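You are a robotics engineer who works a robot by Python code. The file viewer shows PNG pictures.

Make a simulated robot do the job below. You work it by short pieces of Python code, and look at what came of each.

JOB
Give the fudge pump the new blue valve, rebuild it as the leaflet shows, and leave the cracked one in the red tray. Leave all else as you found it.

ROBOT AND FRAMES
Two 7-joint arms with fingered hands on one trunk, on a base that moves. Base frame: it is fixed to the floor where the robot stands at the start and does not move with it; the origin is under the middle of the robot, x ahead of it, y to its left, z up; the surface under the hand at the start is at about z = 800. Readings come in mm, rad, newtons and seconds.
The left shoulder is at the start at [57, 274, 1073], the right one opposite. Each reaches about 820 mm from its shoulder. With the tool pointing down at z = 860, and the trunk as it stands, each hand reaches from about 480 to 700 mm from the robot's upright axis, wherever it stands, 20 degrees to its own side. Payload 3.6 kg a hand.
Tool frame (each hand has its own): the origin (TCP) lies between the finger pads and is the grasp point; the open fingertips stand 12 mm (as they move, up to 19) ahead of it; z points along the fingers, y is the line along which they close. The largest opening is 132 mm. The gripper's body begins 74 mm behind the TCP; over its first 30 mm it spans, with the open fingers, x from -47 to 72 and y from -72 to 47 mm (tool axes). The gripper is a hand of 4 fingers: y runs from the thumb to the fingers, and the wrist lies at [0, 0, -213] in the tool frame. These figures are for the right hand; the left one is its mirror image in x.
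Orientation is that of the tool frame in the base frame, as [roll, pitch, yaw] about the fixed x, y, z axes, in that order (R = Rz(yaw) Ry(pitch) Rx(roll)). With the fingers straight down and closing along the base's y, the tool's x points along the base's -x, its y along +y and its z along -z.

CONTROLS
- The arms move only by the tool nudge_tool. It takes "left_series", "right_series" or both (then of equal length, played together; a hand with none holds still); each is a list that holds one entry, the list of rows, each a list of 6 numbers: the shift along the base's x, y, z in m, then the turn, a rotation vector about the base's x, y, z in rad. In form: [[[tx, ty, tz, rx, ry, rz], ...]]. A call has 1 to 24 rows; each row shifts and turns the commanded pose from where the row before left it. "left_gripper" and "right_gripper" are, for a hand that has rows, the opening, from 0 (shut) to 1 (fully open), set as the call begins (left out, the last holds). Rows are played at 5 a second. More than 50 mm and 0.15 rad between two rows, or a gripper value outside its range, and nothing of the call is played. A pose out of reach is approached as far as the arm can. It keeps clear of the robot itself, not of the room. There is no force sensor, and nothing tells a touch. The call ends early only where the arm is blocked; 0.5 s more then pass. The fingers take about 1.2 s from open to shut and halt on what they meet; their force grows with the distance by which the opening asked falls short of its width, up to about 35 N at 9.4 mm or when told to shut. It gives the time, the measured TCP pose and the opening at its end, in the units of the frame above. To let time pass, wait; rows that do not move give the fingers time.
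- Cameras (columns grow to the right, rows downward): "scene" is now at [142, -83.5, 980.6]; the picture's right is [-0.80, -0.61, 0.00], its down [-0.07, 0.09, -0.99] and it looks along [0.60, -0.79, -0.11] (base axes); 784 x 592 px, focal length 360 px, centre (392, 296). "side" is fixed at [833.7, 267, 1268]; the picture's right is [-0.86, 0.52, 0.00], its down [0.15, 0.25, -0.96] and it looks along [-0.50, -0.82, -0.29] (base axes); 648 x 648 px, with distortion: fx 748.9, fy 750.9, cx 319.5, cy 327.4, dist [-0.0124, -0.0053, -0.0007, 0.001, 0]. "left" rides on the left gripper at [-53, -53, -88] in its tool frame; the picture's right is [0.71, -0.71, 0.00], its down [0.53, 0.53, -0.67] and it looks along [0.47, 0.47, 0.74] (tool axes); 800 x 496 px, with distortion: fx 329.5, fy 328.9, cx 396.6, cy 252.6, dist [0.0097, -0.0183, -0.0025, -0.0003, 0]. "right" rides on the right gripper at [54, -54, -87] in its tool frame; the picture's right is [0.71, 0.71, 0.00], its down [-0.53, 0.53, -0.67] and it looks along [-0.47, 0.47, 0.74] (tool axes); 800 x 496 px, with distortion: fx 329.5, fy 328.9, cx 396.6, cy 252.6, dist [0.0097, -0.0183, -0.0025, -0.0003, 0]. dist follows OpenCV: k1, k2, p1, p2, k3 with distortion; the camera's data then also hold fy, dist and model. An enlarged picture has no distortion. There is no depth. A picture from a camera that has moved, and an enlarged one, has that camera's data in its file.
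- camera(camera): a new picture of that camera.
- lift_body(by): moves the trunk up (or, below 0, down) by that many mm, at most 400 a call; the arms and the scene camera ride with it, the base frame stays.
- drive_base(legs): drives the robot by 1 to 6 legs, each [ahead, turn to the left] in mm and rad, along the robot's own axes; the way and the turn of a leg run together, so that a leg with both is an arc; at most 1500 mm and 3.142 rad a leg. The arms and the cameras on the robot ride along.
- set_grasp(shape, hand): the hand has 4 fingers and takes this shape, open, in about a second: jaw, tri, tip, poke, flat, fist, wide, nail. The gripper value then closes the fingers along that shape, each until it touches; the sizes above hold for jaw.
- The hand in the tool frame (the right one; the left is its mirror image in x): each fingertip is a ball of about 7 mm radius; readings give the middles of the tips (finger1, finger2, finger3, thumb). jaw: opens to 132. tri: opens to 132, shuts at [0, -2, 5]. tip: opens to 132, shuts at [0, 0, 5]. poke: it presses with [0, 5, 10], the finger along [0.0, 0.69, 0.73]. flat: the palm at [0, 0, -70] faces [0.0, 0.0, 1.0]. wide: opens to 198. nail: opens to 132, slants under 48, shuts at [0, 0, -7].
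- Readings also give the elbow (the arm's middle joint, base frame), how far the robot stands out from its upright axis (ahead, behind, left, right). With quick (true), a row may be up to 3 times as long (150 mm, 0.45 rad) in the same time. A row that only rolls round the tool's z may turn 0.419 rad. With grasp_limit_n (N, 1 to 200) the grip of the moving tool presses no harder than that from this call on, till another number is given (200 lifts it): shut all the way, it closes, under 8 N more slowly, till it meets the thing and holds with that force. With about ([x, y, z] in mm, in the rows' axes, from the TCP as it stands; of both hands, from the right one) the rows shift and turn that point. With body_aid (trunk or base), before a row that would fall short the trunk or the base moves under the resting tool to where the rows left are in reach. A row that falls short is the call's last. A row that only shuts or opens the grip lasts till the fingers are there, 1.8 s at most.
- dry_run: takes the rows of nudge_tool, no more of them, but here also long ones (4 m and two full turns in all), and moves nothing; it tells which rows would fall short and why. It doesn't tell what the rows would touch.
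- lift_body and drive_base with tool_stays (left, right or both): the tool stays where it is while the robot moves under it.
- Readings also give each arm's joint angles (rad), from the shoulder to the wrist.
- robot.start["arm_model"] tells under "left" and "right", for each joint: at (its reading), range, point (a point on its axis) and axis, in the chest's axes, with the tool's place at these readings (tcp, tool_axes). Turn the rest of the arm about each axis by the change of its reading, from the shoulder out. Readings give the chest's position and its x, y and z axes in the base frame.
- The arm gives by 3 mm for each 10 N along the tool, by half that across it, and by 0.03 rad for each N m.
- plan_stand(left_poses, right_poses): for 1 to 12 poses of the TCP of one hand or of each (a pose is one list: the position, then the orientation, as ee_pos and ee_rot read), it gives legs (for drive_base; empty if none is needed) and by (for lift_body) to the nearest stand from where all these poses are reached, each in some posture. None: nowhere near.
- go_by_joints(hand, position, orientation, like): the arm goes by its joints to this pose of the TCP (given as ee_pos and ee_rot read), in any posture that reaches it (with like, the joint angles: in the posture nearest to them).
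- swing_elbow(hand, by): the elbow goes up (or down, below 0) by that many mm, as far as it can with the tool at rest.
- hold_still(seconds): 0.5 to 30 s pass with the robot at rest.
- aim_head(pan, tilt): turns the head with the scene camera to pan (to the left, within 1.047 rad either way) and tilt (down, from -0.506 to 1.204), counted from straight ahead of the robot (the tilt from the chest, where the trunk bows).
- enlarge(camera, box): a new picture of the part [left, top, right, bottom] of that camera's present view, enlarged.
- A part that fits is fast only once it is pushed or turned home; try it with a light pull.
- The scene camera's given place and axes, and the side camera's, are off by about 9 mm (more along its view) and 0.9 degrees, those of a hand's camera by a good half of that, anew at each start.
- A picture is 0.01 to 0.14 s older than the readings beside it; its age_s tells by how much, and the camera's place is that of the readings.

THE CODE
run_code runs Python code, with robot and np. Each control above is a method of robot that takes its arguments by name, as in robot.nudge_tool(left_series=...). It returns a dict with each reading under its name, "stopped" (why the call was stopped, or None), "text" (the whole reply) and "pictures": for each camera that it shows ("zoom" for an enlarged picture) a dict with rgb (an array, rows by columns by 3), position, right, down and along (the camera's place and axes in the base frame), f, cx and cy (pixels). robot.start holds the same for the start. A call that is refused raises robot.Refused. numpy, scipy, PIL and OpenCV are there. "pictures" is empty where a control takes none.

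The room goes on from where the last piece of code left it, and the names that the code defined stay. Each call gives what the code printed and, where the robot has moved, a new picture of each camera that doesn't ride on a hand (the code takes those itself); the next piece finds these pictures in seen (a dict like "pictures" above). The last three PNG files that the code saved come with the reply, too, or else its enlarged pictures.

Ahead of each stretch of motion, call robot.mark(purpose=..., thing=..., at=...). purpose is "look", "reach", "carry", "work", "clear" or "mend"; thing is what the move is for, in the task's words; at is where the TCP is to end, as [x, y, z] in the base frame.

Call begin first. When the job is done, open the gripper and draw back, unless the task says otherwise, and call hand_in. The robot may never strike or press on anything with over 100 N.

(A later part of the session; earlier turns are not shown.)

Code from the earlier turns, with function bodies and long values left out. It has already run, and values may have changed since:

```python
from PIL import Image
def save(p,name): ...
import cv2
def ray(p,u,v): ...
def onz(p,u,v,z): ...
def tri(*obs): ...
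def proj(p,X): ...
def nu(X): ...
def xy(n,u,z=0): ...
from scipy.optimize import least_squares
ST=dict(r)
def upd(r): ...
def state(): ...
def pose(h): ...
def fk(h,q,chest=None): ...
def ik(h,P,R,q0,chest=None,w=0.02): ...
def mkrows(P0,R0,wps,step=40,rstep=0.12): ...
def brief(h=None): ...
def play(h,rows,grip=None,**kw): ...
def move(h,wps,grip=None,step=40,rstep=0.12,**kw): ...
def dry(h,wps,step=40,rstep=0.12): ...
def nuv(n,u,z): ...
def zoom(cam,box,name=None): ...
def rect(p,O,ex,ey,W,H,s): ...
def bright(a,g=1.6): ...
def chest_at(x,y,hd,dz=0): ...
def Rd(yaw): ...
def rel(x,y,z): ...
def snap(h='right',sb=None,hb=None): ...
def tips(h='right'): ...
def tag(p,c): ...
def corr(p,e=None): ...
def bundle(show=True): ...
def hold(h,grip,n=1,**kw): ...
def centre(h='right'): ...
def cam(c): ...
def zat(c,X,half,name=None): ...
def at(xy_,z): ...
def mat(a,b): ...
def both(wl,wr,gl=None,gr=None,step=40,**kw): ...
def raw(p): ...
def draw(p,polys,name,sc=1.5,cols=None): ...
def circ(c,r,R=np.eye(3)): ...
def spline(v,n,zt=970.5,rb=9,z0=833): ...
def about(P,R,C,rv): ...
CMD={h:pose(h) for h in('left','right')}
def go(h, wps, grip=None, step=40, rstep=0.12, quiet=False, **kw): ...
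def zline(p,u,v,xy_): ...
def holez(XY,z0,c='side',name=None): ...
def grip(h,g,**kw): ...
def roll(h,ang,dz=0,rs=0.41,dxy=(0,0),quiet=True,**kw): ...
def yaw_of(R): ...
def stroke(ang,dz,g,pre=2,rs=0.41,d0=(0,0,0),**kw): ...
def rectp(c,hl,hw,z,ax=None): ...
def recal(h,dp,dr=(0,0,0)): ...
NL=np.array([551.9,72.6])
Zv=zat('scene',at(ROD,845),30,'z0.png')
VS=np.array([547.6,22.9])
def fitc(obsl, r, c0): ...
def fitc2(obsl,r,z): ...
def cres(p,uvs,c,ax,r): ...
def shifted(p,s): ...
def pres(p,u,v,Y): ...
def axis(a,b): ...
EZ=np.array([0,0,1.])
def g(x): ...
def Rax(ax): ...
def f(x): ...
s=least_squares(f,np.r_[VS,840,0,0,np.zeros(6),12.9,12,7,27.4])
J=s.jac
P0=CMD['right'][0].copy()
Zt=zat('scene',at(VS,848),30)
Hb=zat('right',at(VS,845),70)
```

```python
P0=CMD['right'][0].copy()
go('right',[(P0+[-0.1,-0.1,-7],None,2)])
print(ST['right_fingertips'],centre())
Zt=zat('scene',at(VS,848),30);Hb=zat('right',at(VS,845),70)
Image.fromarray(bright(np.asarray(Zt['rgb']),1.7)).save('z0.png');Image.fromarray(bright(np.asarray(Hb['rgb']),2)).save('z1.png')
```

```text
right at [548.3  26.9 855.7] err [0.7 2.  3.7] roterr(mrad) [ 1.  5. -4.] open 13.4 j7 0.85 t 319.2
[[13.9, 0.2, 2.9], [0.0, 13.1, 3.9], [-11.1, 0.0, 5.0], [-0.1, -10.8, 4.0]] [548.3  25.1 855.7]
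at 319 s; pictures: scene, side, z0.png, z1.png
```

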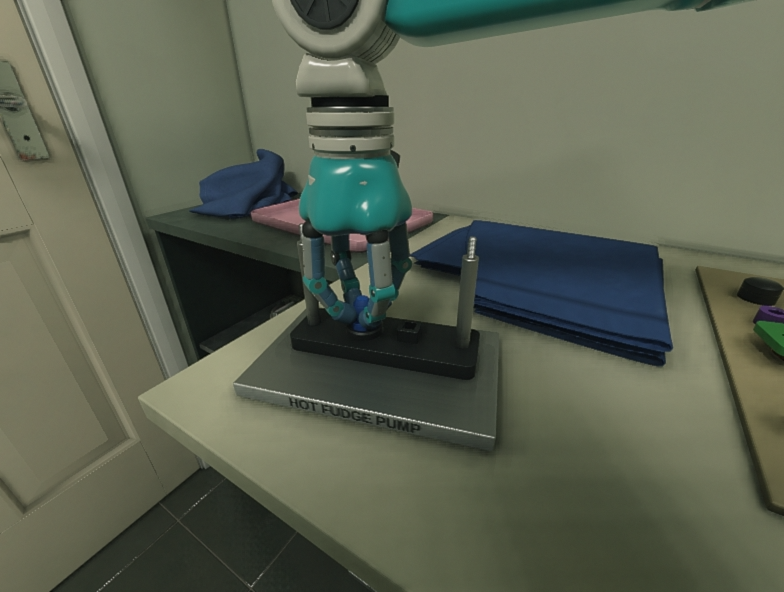

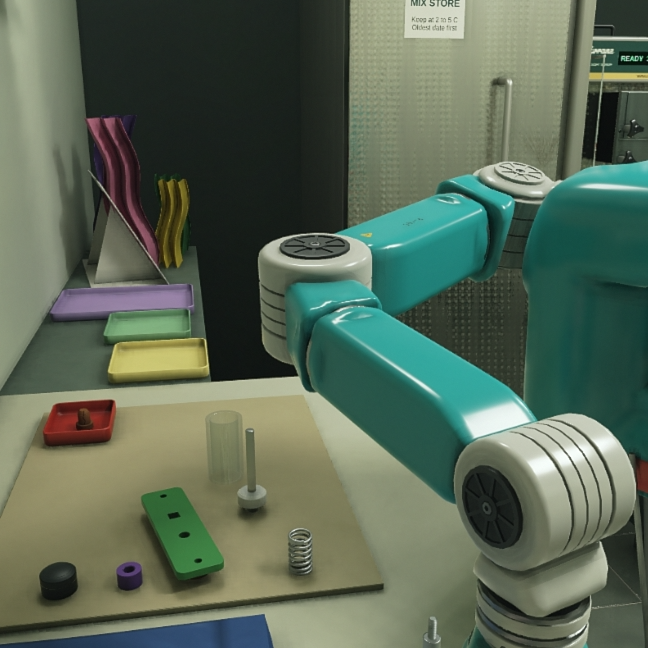

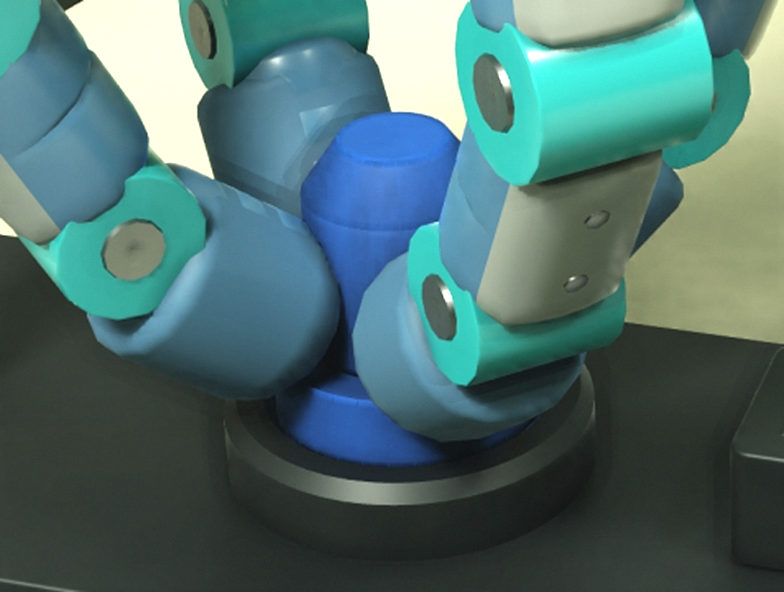

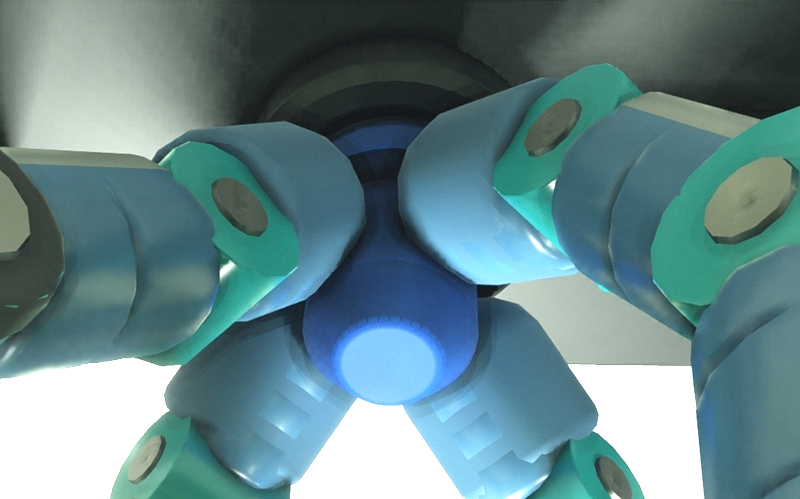

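```python
P0=CMD['right'][0].copy()
go('right',[(P0+[-1,-0.2,1.2],None,2),(P0+[-3.6,-0.7,1.2],None,1)])
print(ST['right_fingertips'],centre())
Zt=zat('scene',at(VS,848),30);Hb=zat('right',at(VS,845),70)
Image.fromarray(bright(np.asarray(Zt['rgb']),1.7)).save('z0.png');Image.fromarray(bright(np.asarray(Hb['rgb']),2)).save('z1.png')
```

```text
right at [547.   27.  855.9] err [3.  2.8 2.7] roterr(mrad) [ 6. -2.  3.] open 14.3 j7 0.855 t 320.5
[[13.9, 0.2, 2.9], [0.0, 13.1, 3.9], [-11.1, 0.0, 5.0], [-0.1, -10.8, 4.0]] [547.   25.2 855.9]
at 320 s; pictures: scene, side, z0.png, z1.png
```

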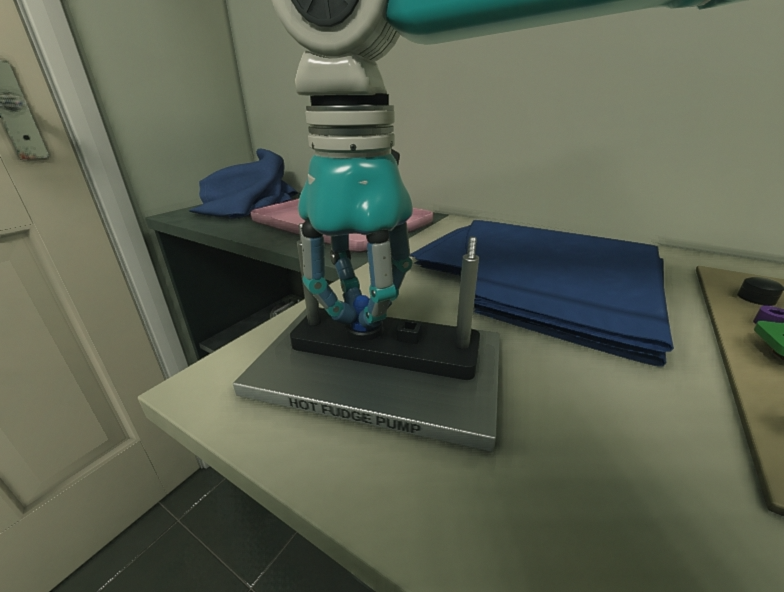

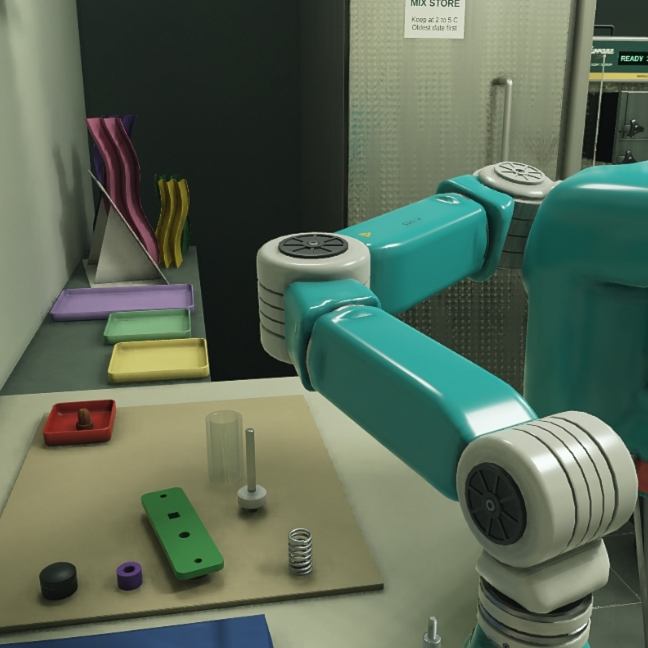

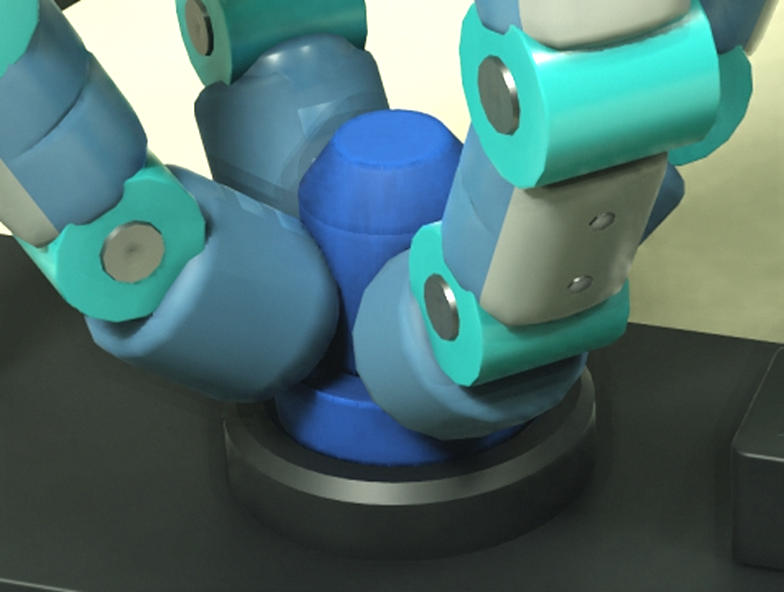

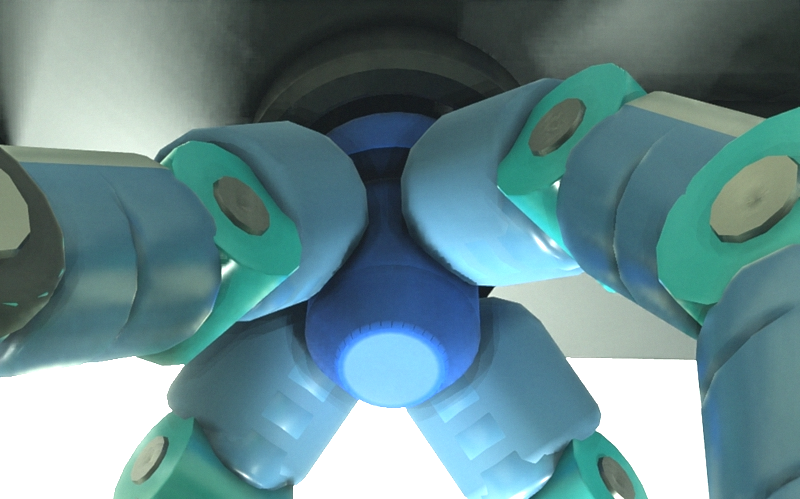

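```python
robot.mark(purpose="mend",thing="new blue valve",at=list(at(VS,854)))
print(CMD['right'][0])
go('right',[([544.5,24.3,860],None,6),([545.4,24.5,868],None,8),([545.4,24.5,858.5],None,3.2)])
print(ST['right_fingertips'],centre())
def look2():
    global Zt,Hb
    Zt=zat('scene',at(VS,848),30);Hb=zat('right',at(VS,845),70)
    Image.fromarray(bright(np.asarray(Zt['rgb']),1.7)).save('z0.png');Image.fromarray(bright(np.asarray(Hb['rgb']),2)).save('z1.png')
look2()
```

```text
[544.   24.2 853.2]
right at [545.3  24.9 860. ] err [-0.1  0.4  1.5] roterr(mrad) [3. 3. 4.] open 14.2 j7 0.857 t 322.4
[[13.9, 0.2, 2.9], [-0.4, 13.8, 4.7], [-11.1, 0.0, 5.0], [-0.1, -10.8, 4.0]] [545.1  22.9 860. ]
at 322 s; pictures: scene, side, z0.png, z1.png
```

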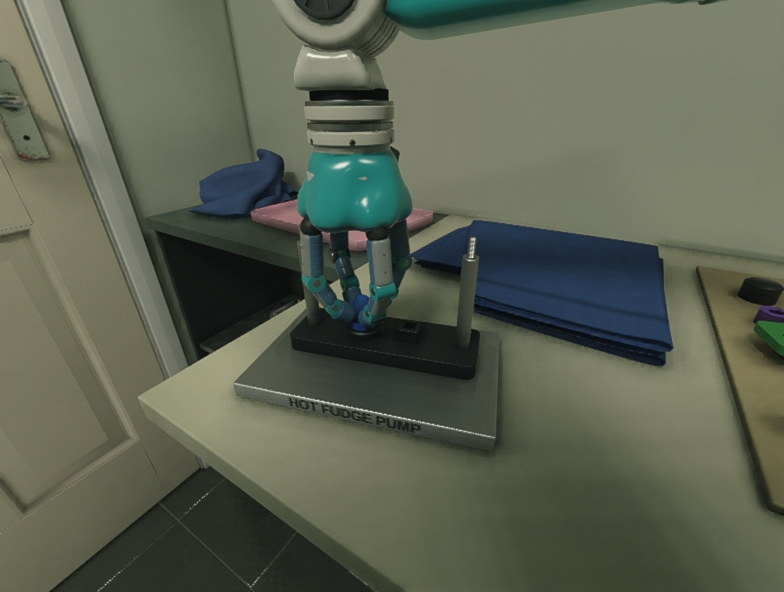

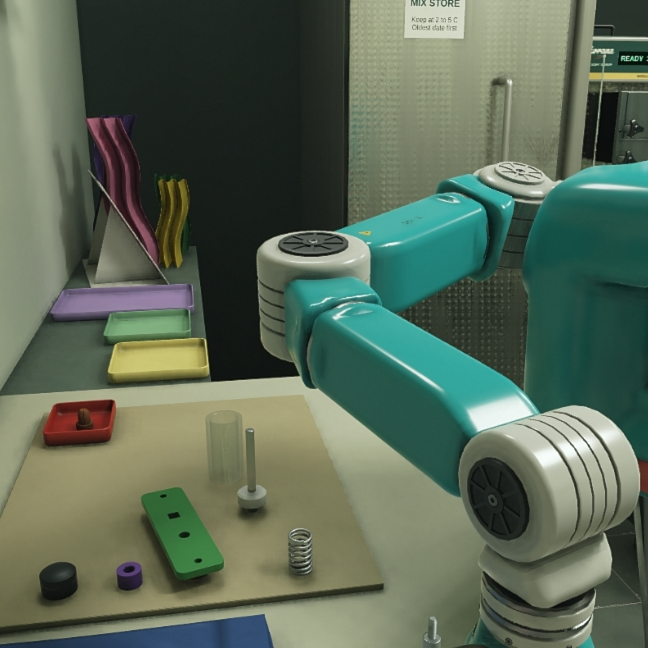

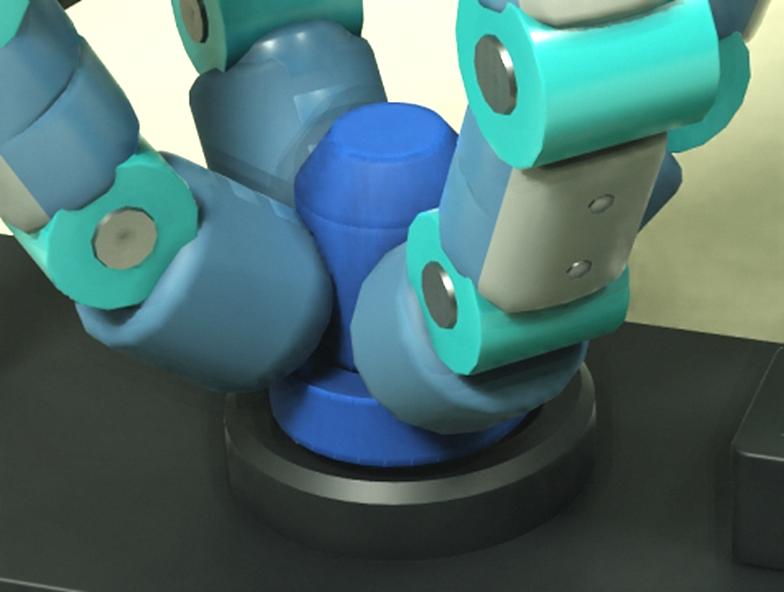

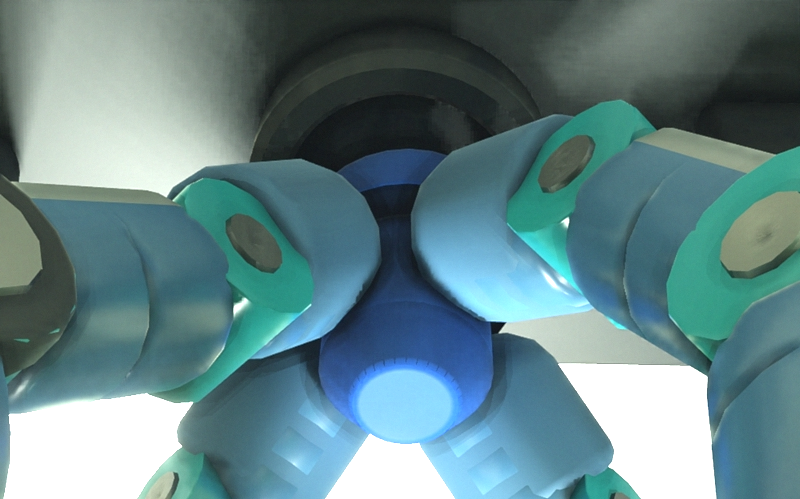

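```python
go('right',[(CMD['right'][0]+[1.8,0.4,0.3],None,2)])
look2()
a=bright(np.asarray(Hb['rgb']),3.2)[0:260,220:580];Image.fromarray(cv2.resize(a,None,fx=3,fy=3,interpolation=cv2.INTER_CUBIC)).save('z1.png')
a=bright(np.asarray(Zt['rgb']),2.5)[330:560,200:620];Image.fromarray(cv2.resize(a,None,fx=2.6,fy=2.6,interpolation=cv2.INTER_CUBIC)).save('z0.png')
```

```text
right at [546.5  25.1 859.4] err [-0.7  0.2  0.6] roterr(mrad) [3. 3. 4.] open 13.7 j7 0.85 t 323.1
at 323 s; pictures: scene, side, z1.png, z0.png
```

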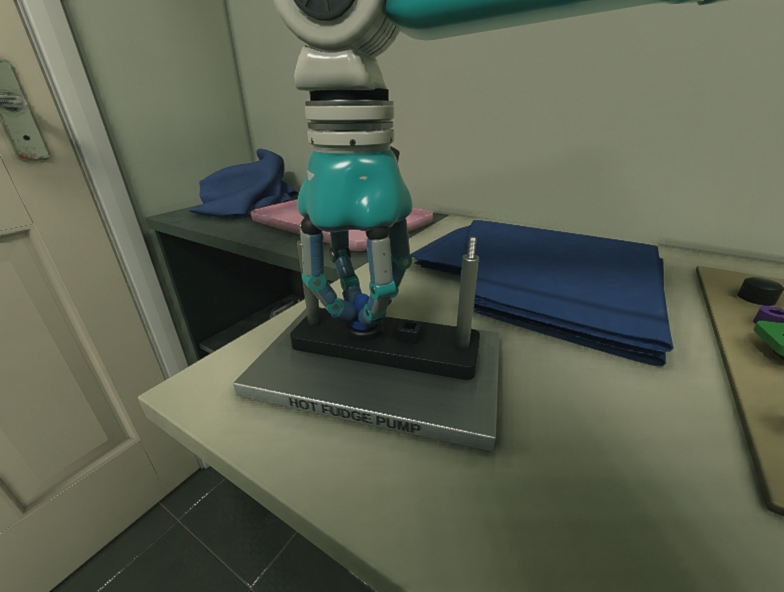

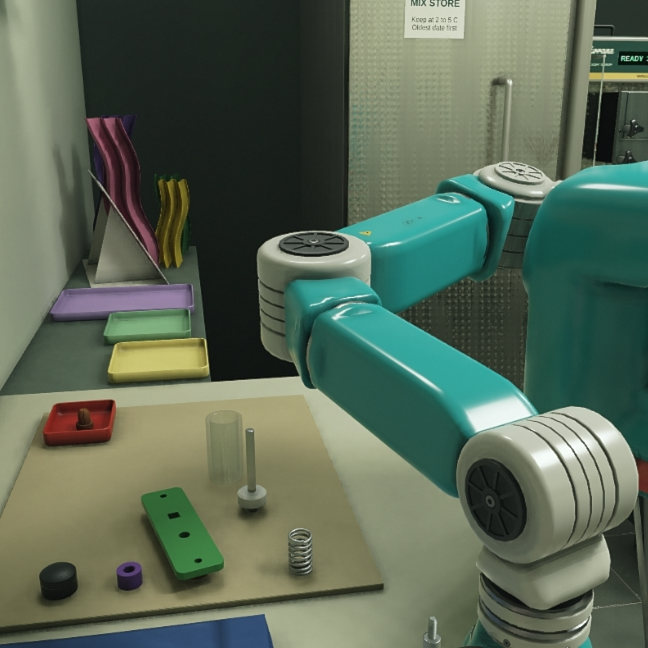

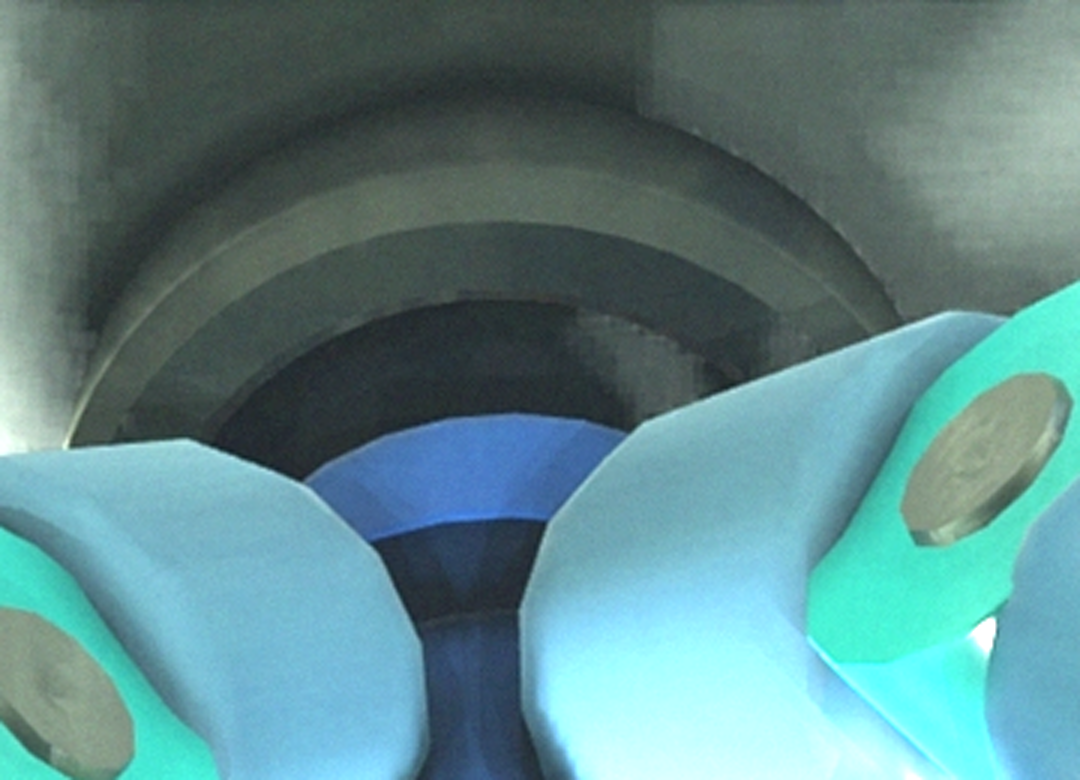

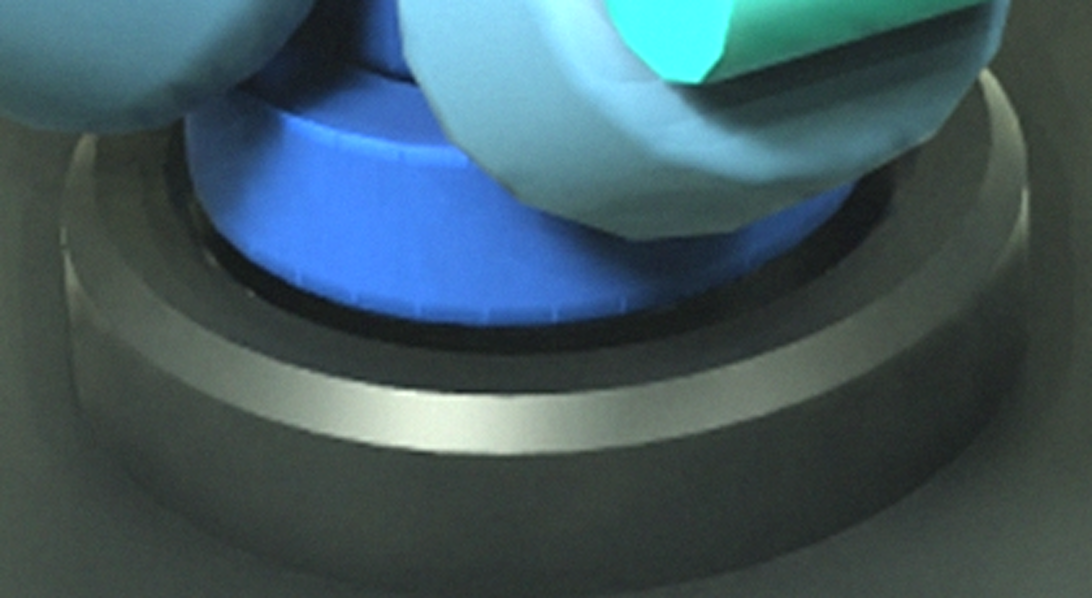

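```python
robot.mark(purpose="carry",thing="new blue valve",at=list(at(VS,853)))
go('right',[(CMD['right'][0]+[-0.3,-0.1,-4],None,1.4)])
look2()
```

```text
right at [546.4  25.4 856.2] err [-0.5  0.6  1.4] roterr(mrad) [3. 2. 4.] open 13.8 j7 0.848 t 324.2
at 324 s; pictures: scene, side, z0.png, z1.png
```

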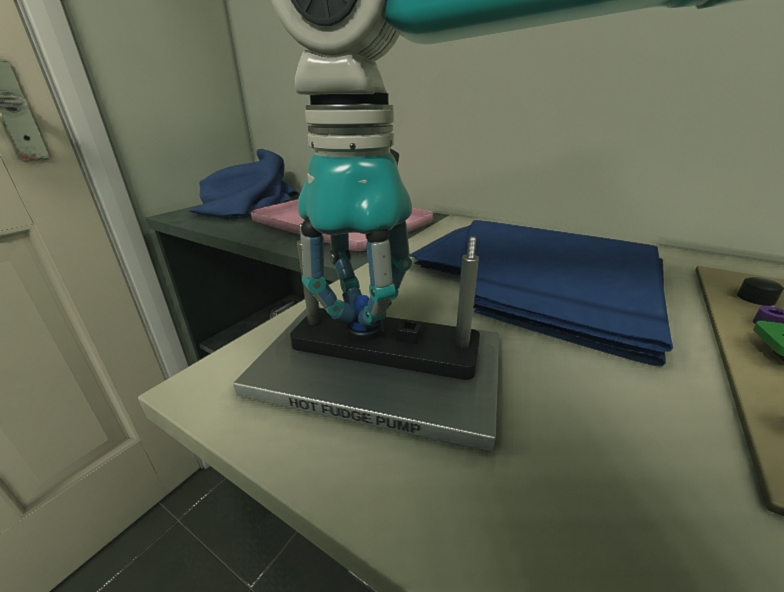

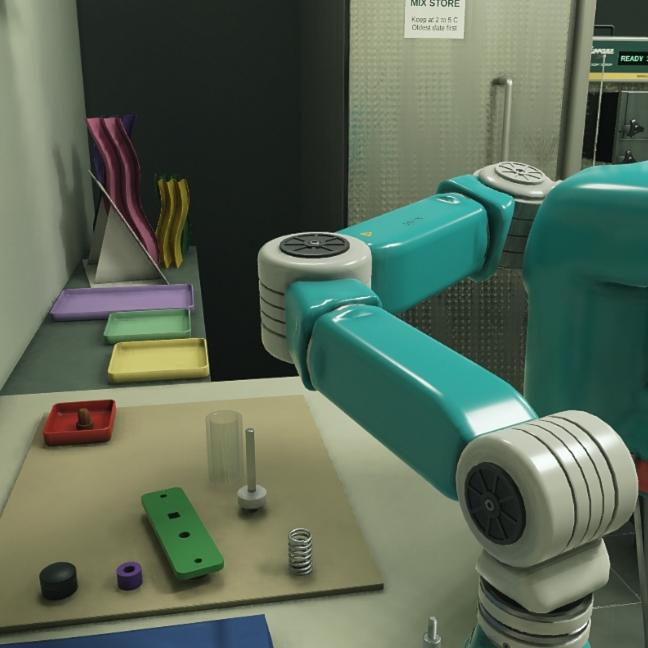

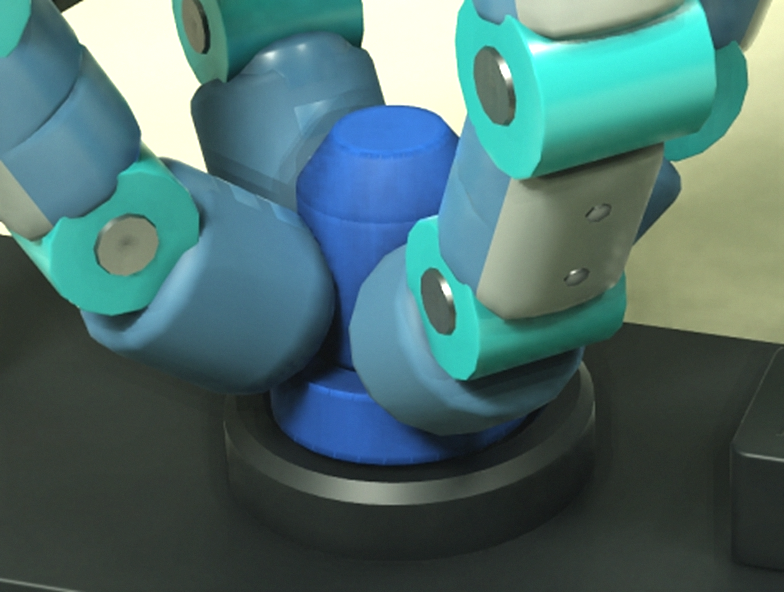

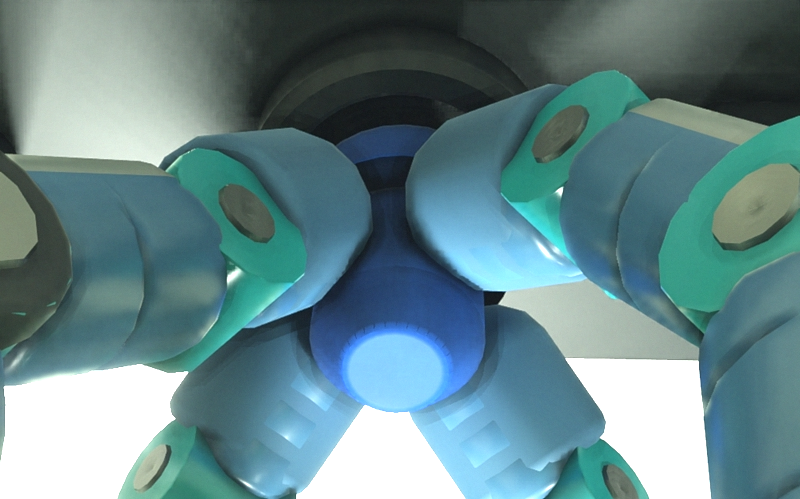

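```python
Zq=zat('scene',at(VS,848),24);Hq=zat('right',at(VS,848),50)
def up(a,box,sc,g): 
    x0,y0,x1,y1=box;return cv2.resize(bright(np.asarray(a),g)[y0:y1,x0:x1],None,fx=sc,fy=sc,interpolation=cv2.INTER_CUBIC)
Image.fromarray(up(Zq['rgb'],(100,0,700,592),2,2.2)).save('z0.png');Image.fromarray(up(Hq['rgb'],(150,0,650,499),2,2.6)).save('z1.png')
zat('scene',at(NL,920),35,'z2.png');print(Zq['f'],Hq['f'])
```

```text
4434.3 1627.8
at 324 s; pictures: z0.png, z1.png, z2.png
```

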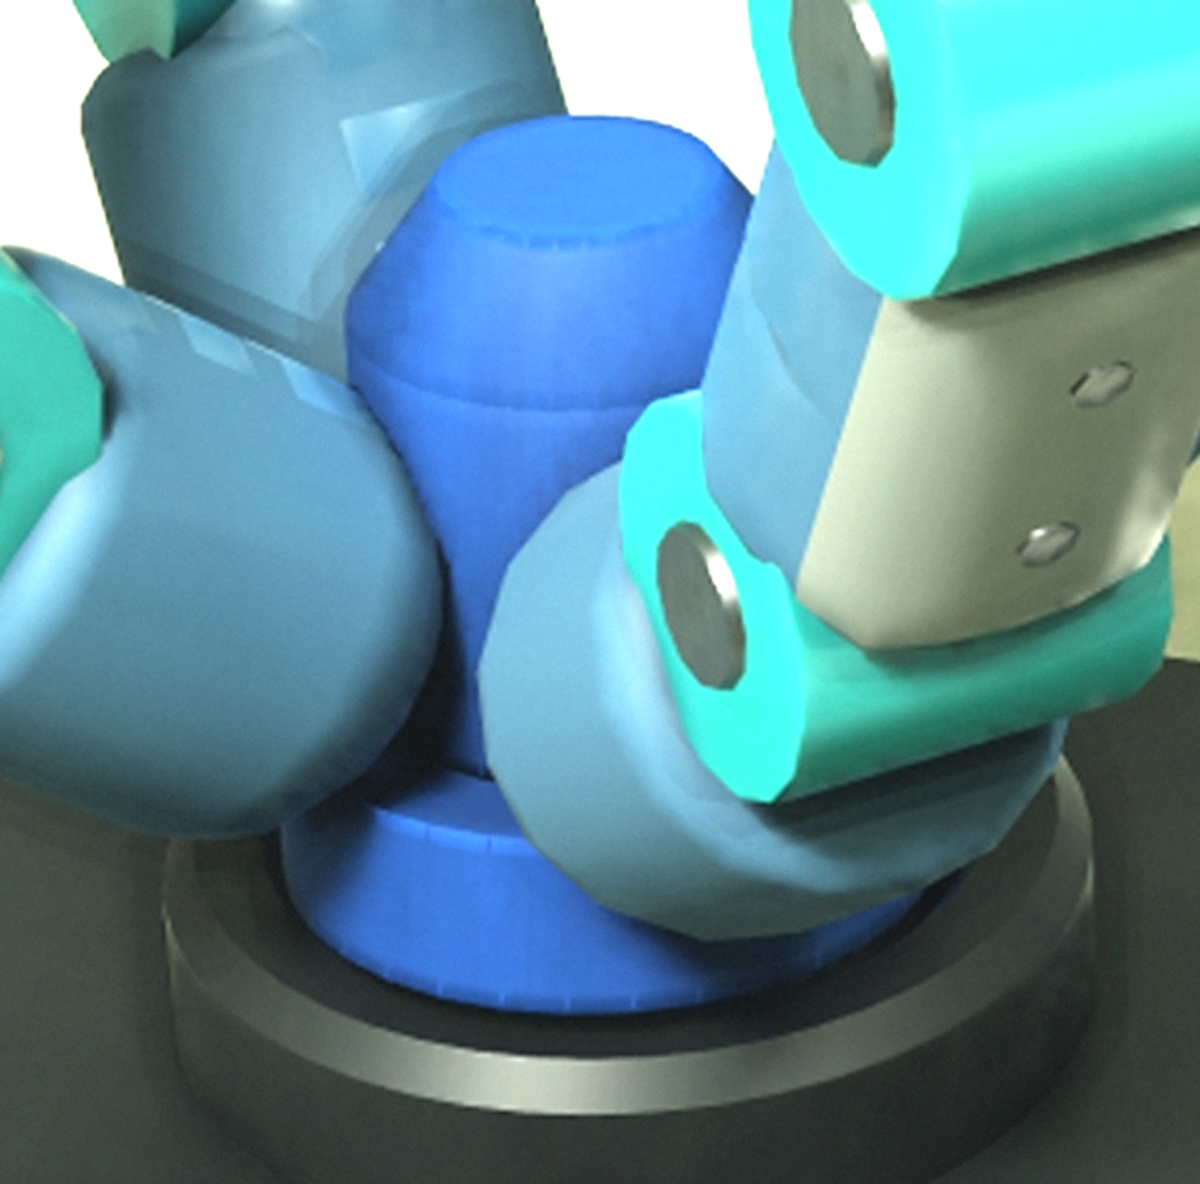

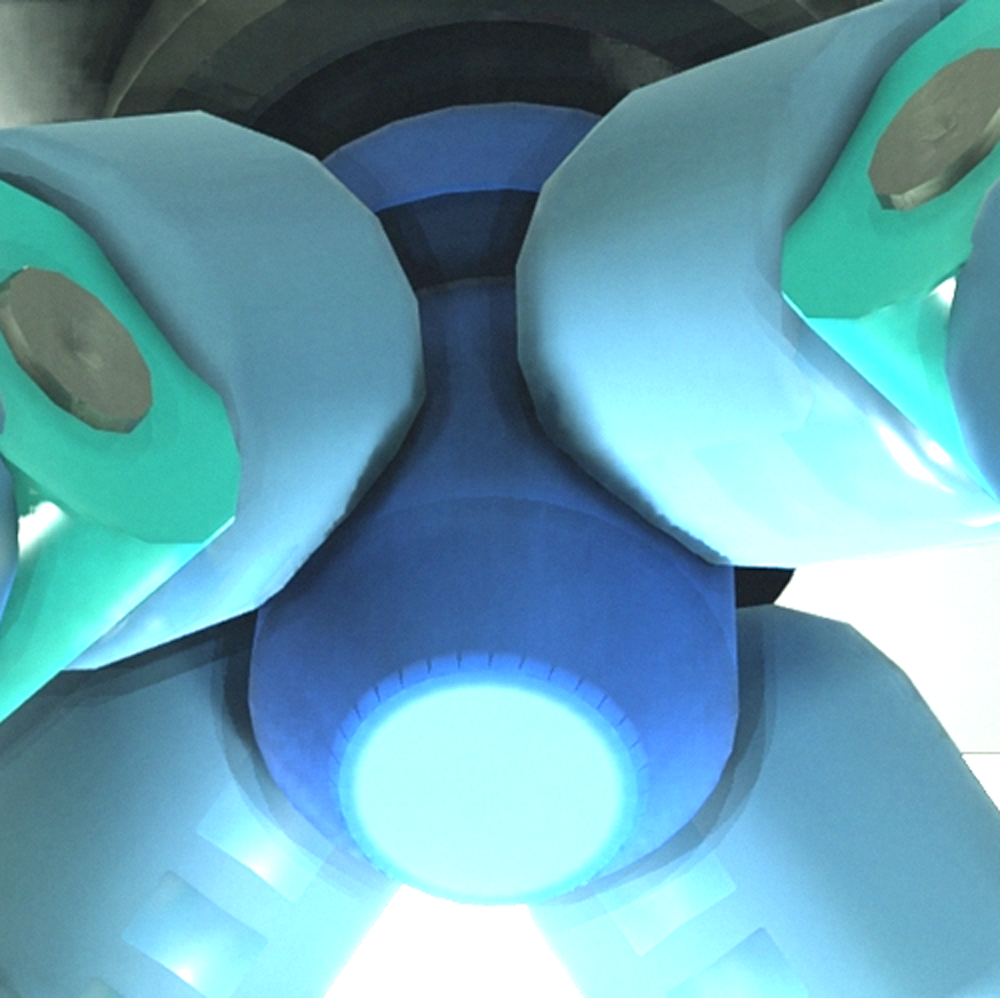

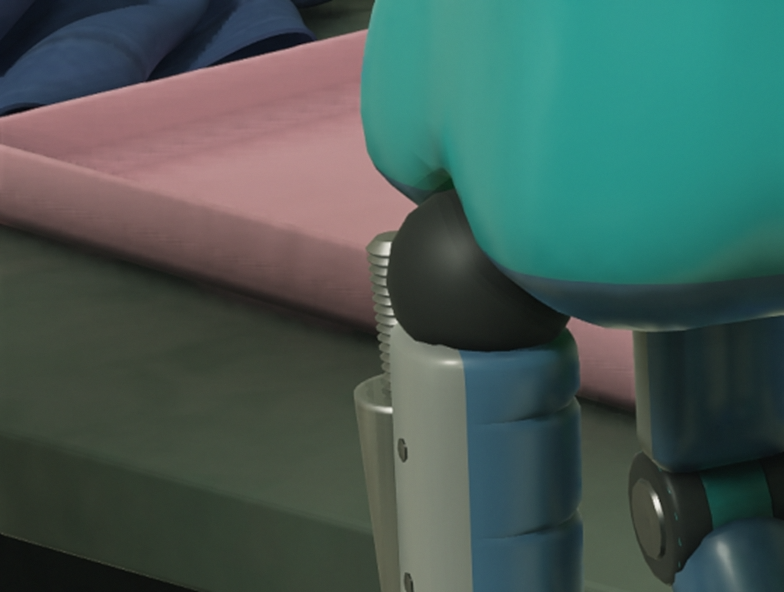

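```python
cz=lambda L:[(x/2+100-.25,y/2-.25) for x,y in L];ch=lambda L:[(x/2+150-.25,y/2-.25) for x,y in L];cv=lambda L:[(x/1.5-.17,y/1.5-.17) for x,y in L]
def f(x):
    c=x[:3];ax=axis(*x[3:5]);A=shifted(Zq,x[5:8]);B=shifted(Hq,x[8:11]);C=shifted(Zv,x[11:14]);c0=at(x[14:16],831.5)
    ri,ro,rf,hf,rn,hs,ht,zr=x[16:24];RC=at(VS,zr)
    e=cres(A,cz([(203,880),(260,968),(400,1034),(590,1057),(800,1020),(950,950),(1040,865),(1056,800)]),RC,EZ,ro)
    e+=cres(A,cz([(267,850),(590,1021)]),RC,EZ,ri)
    e+=cres(A,cz([(287,880),(330,950),(440,1000),(590,1015),(700,1003),(820,968),(900,915)]),c+0.4*ax,ax,rf-0.1)
    e+=cres(A,cz([(380,818),(430,838),(490,846)]),c+(hf-0.2)*ax,ax,rf-0.1)
    e+=cres(A,cz([(347,340),(430,396),(560,411),(650,404)]),c+hs*ax,ax,rn)+pres(A,*cz([(575,180)])[0],c+ht*ax)
    e+=cres(B,ch([(255,120),(330,65),(410,32),(490,21),(570,29),(660,62)]),RC,EZ,ri)
    e+=cres(B,ch([(322,160),(385,125),(455,105),(520,101),(595,115)]),c+(hf-0.2)*ax,ax,rf-0.1)
    e+=cres(B,ch([(378,211),(440,194),(500,189),(540,192)]),c+hf*ax,ax,rn)
    e+=cres(B,ch([(345,533),(420,505),(490,497),(570,505),(660,535),(250,700),(737,700)]),c+hs*ax,ax,rn)+pres(B,*ch([(487,785)])[0],c+ht*ax)
    e+=pres(C,*cv([(588,250)])[0],c0+ht*EZ)+cres(C,cv([(452,330),(520,385),(600,391),(700,366)]),c0+hs*EZ,EZ,rn)
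    e+=cres(C,cv([(468,556),(530,596),(600,604),(690,586),(740,540)]),c0+hf*EZ,EZ,rn)
    e+=cres(C,cv([(408,545),(470,618),(590,642),(720,612),(798,530)]),c0+(hf-0.2)*EZ,EZ,rf-0.1)
    e+=cres(C,cv([(450,657),(590,683),(720,660)]),RC,EZ,ro)+cres(C,cv([(394,555),(590,659),(813,535)]),RC,EZ,ri)
    return np.r_[np.array(e)/0.1,x[5:14]/0.8,(zr-837.5)/.5,(x[14:16]-VS)/0.7,(ri-12.9)/.3,(rf-12)/.3]
s=least_squares(f,np.r_[VS,837,0,0,np.zeros(9),VS,12.9,15.6,12,7,8.5,21.5,27.4,837.5],loss='soft_l1')
print('offset',s.x[:2]-VS,'z over ring',s.x[2]-s.x[23],'tilt',np.degrees(s.x[3:5]),'\nshifts',s.x[5:14],'old valve',s.x[14:16]-VS,'\ndims',s.x[16:],np.abs(s.fun).max())
J=s.jac;print(np.sqrt(np.diag(np.linalg.inv(J.T@J)))[:5])
```

```text
offset [2.46 1.16] z over ring -1.7432162588540905 tilt [-5.53 -1.29] 
shifts [ 2.49  1.13 -1.11 -2.    0.39 -0.21 -1.99 -0.32  2.08] old valve [0.44 0.14] 
dims [ 12.92  15.41  12.19   8.16   8.56  23.99  28.17 839.2 ] 7.084732751088492
[0.23 0.2  0.5  0.01 0.01]
at 324 s; pictures: none, as the robot has not moved
```

```python
robot.mark(purpose="mend",thing="new blue valve",at=list(at(VS,855)))
go('right',[(CMD['right'][0]+[0.3,-0.3,0.8],None,2)])
grip('right',0.175);brief('right');print(ST['right_fingertips'])
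look2()
```

```text
right at [546.3  25.4 856.4] err [-0.9  0.9  0.8] roterr(mrad) [3. 3. 4.] open 14.2 j7 0.848 t 324.9
right pos [545.6, 25.1, 857.6] rot [3.141, 0.004, -0.863] open 23.0 q [1.513, 0.295, -1.36, 1.37, -1.644, 1.461, 0.85]
[[17.9, 0.0, 4.5], [-0.2, 17.9, 4.7], [-18.3, 0.0, 4.5], [-0.1, -17.7, 5.0]]
at 326 s; pictures: scene, side, z0.png, z1.png
```

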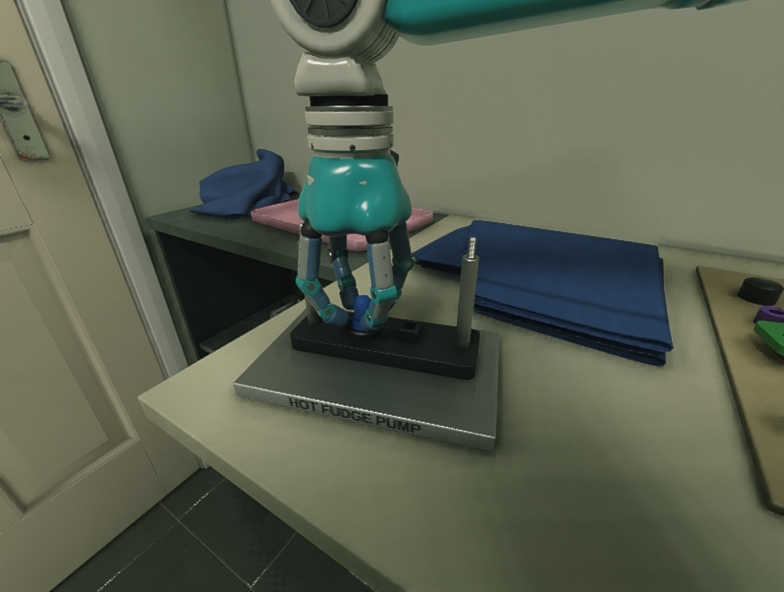

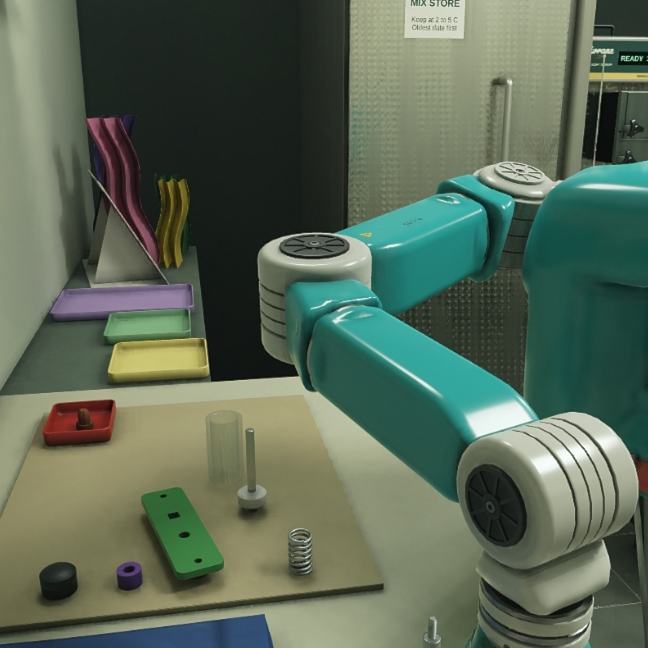

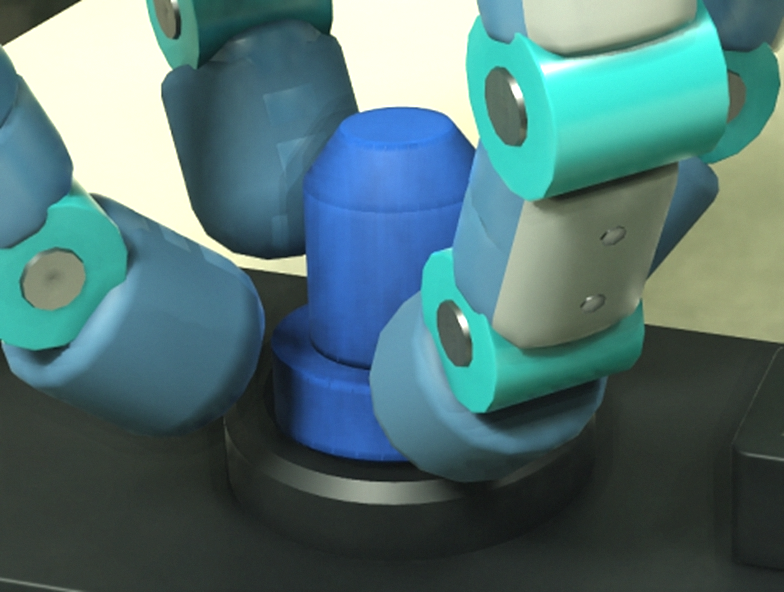

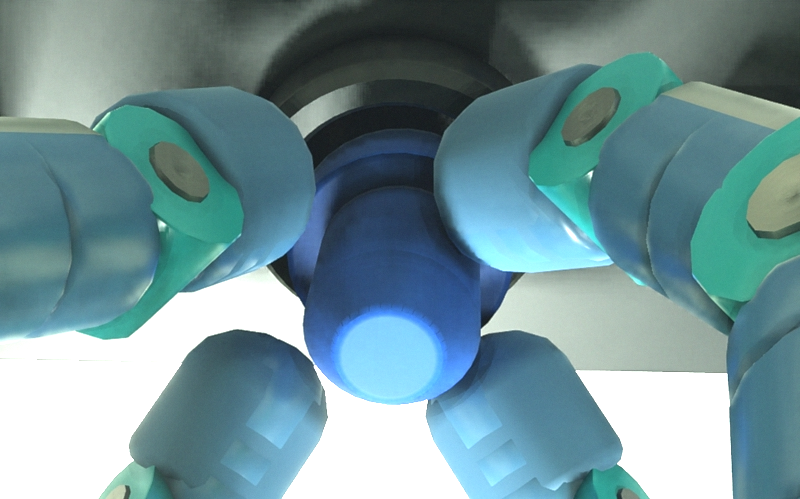

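```python
go('right',[(CMD['right'][0]+[2.4,-2.8,0],None,2)])
hold('right',0,grasp_limit_n=5)
look2()
```

```text
right at [547.6  23.4 856.7] err [-2.   1.7  1.1] roterr(mrad) [3. 3. 4.] open 23.2 j7 0.846 t 326.9
right pos [547.7, 23.0, 856.9] rot [3.14, 0.006, -0.862] open 15.5 q [1.511, 0.304, -1.36, 1.375, -1.642, 1.459, 0.845]
 tips [[17.1, 0.9, 4.4], [0.5, 12.2, 6.1], [-11.0, -0.2, 5.3], [0.0, -17.1, 6.0]] centre [551.5  22.3 856.9]
at 328 s; pictures: scene, side, z0.png, z1.png
```

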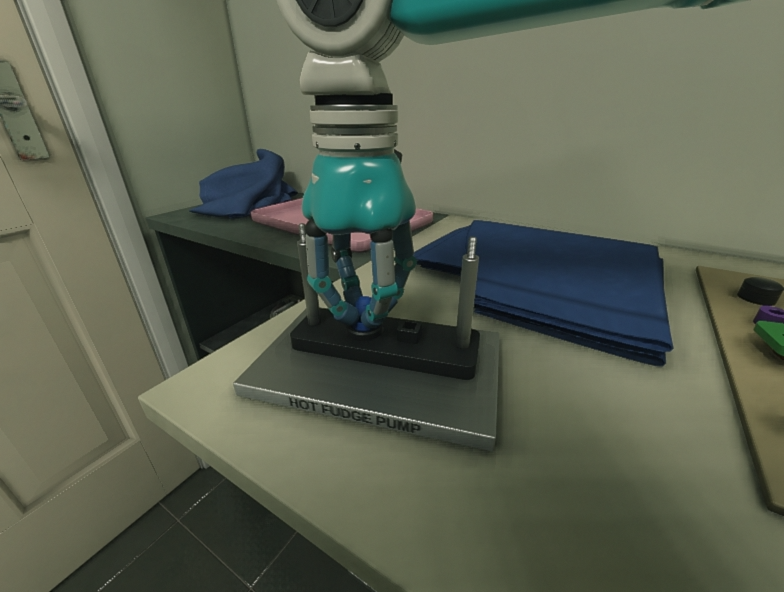

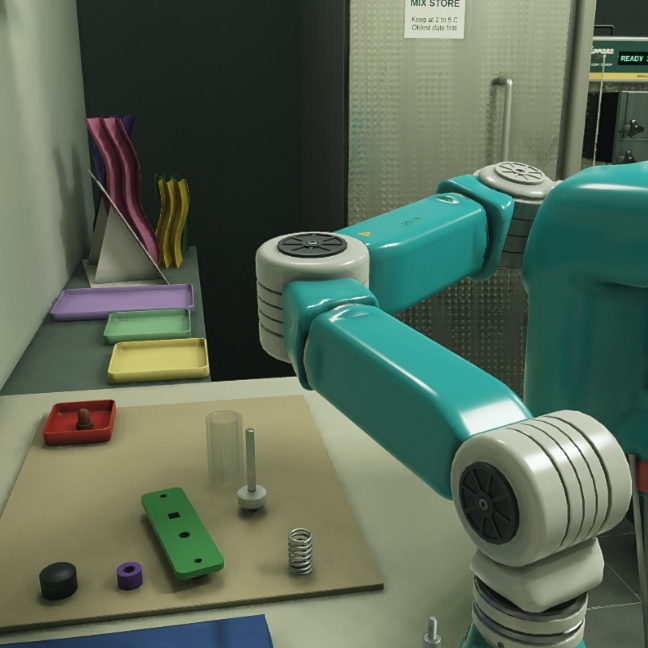

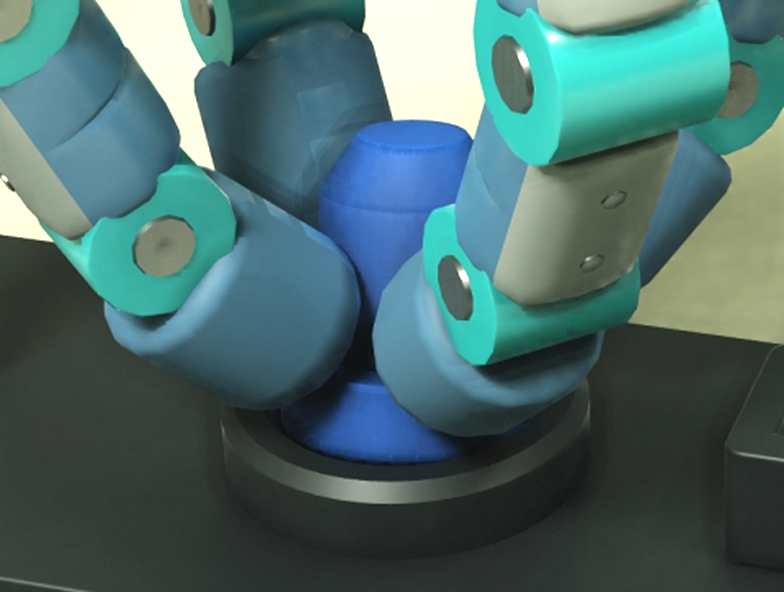

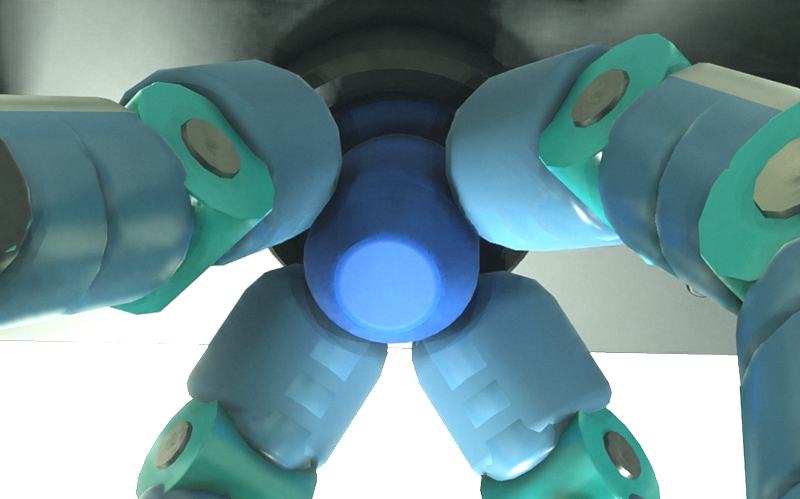

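```python
P0=CMD['right'][0].copy()
go('right',[(P0+[0.3,0,1.5],None,2),(P0+[2.2,-0.2,1.5],None,1),(P0+[2.0,-0.2,-1.0],None,1.3)])
look2()
```

```text
right at [548.9  23.1 856.1] err [-2.7  1.6  1.5] roterr(mrad) [4. 8. 7.] open 15.9 j7 0.836 t 328.9
at 329 s; pictures: scene, side, z0.png, z1.png
```

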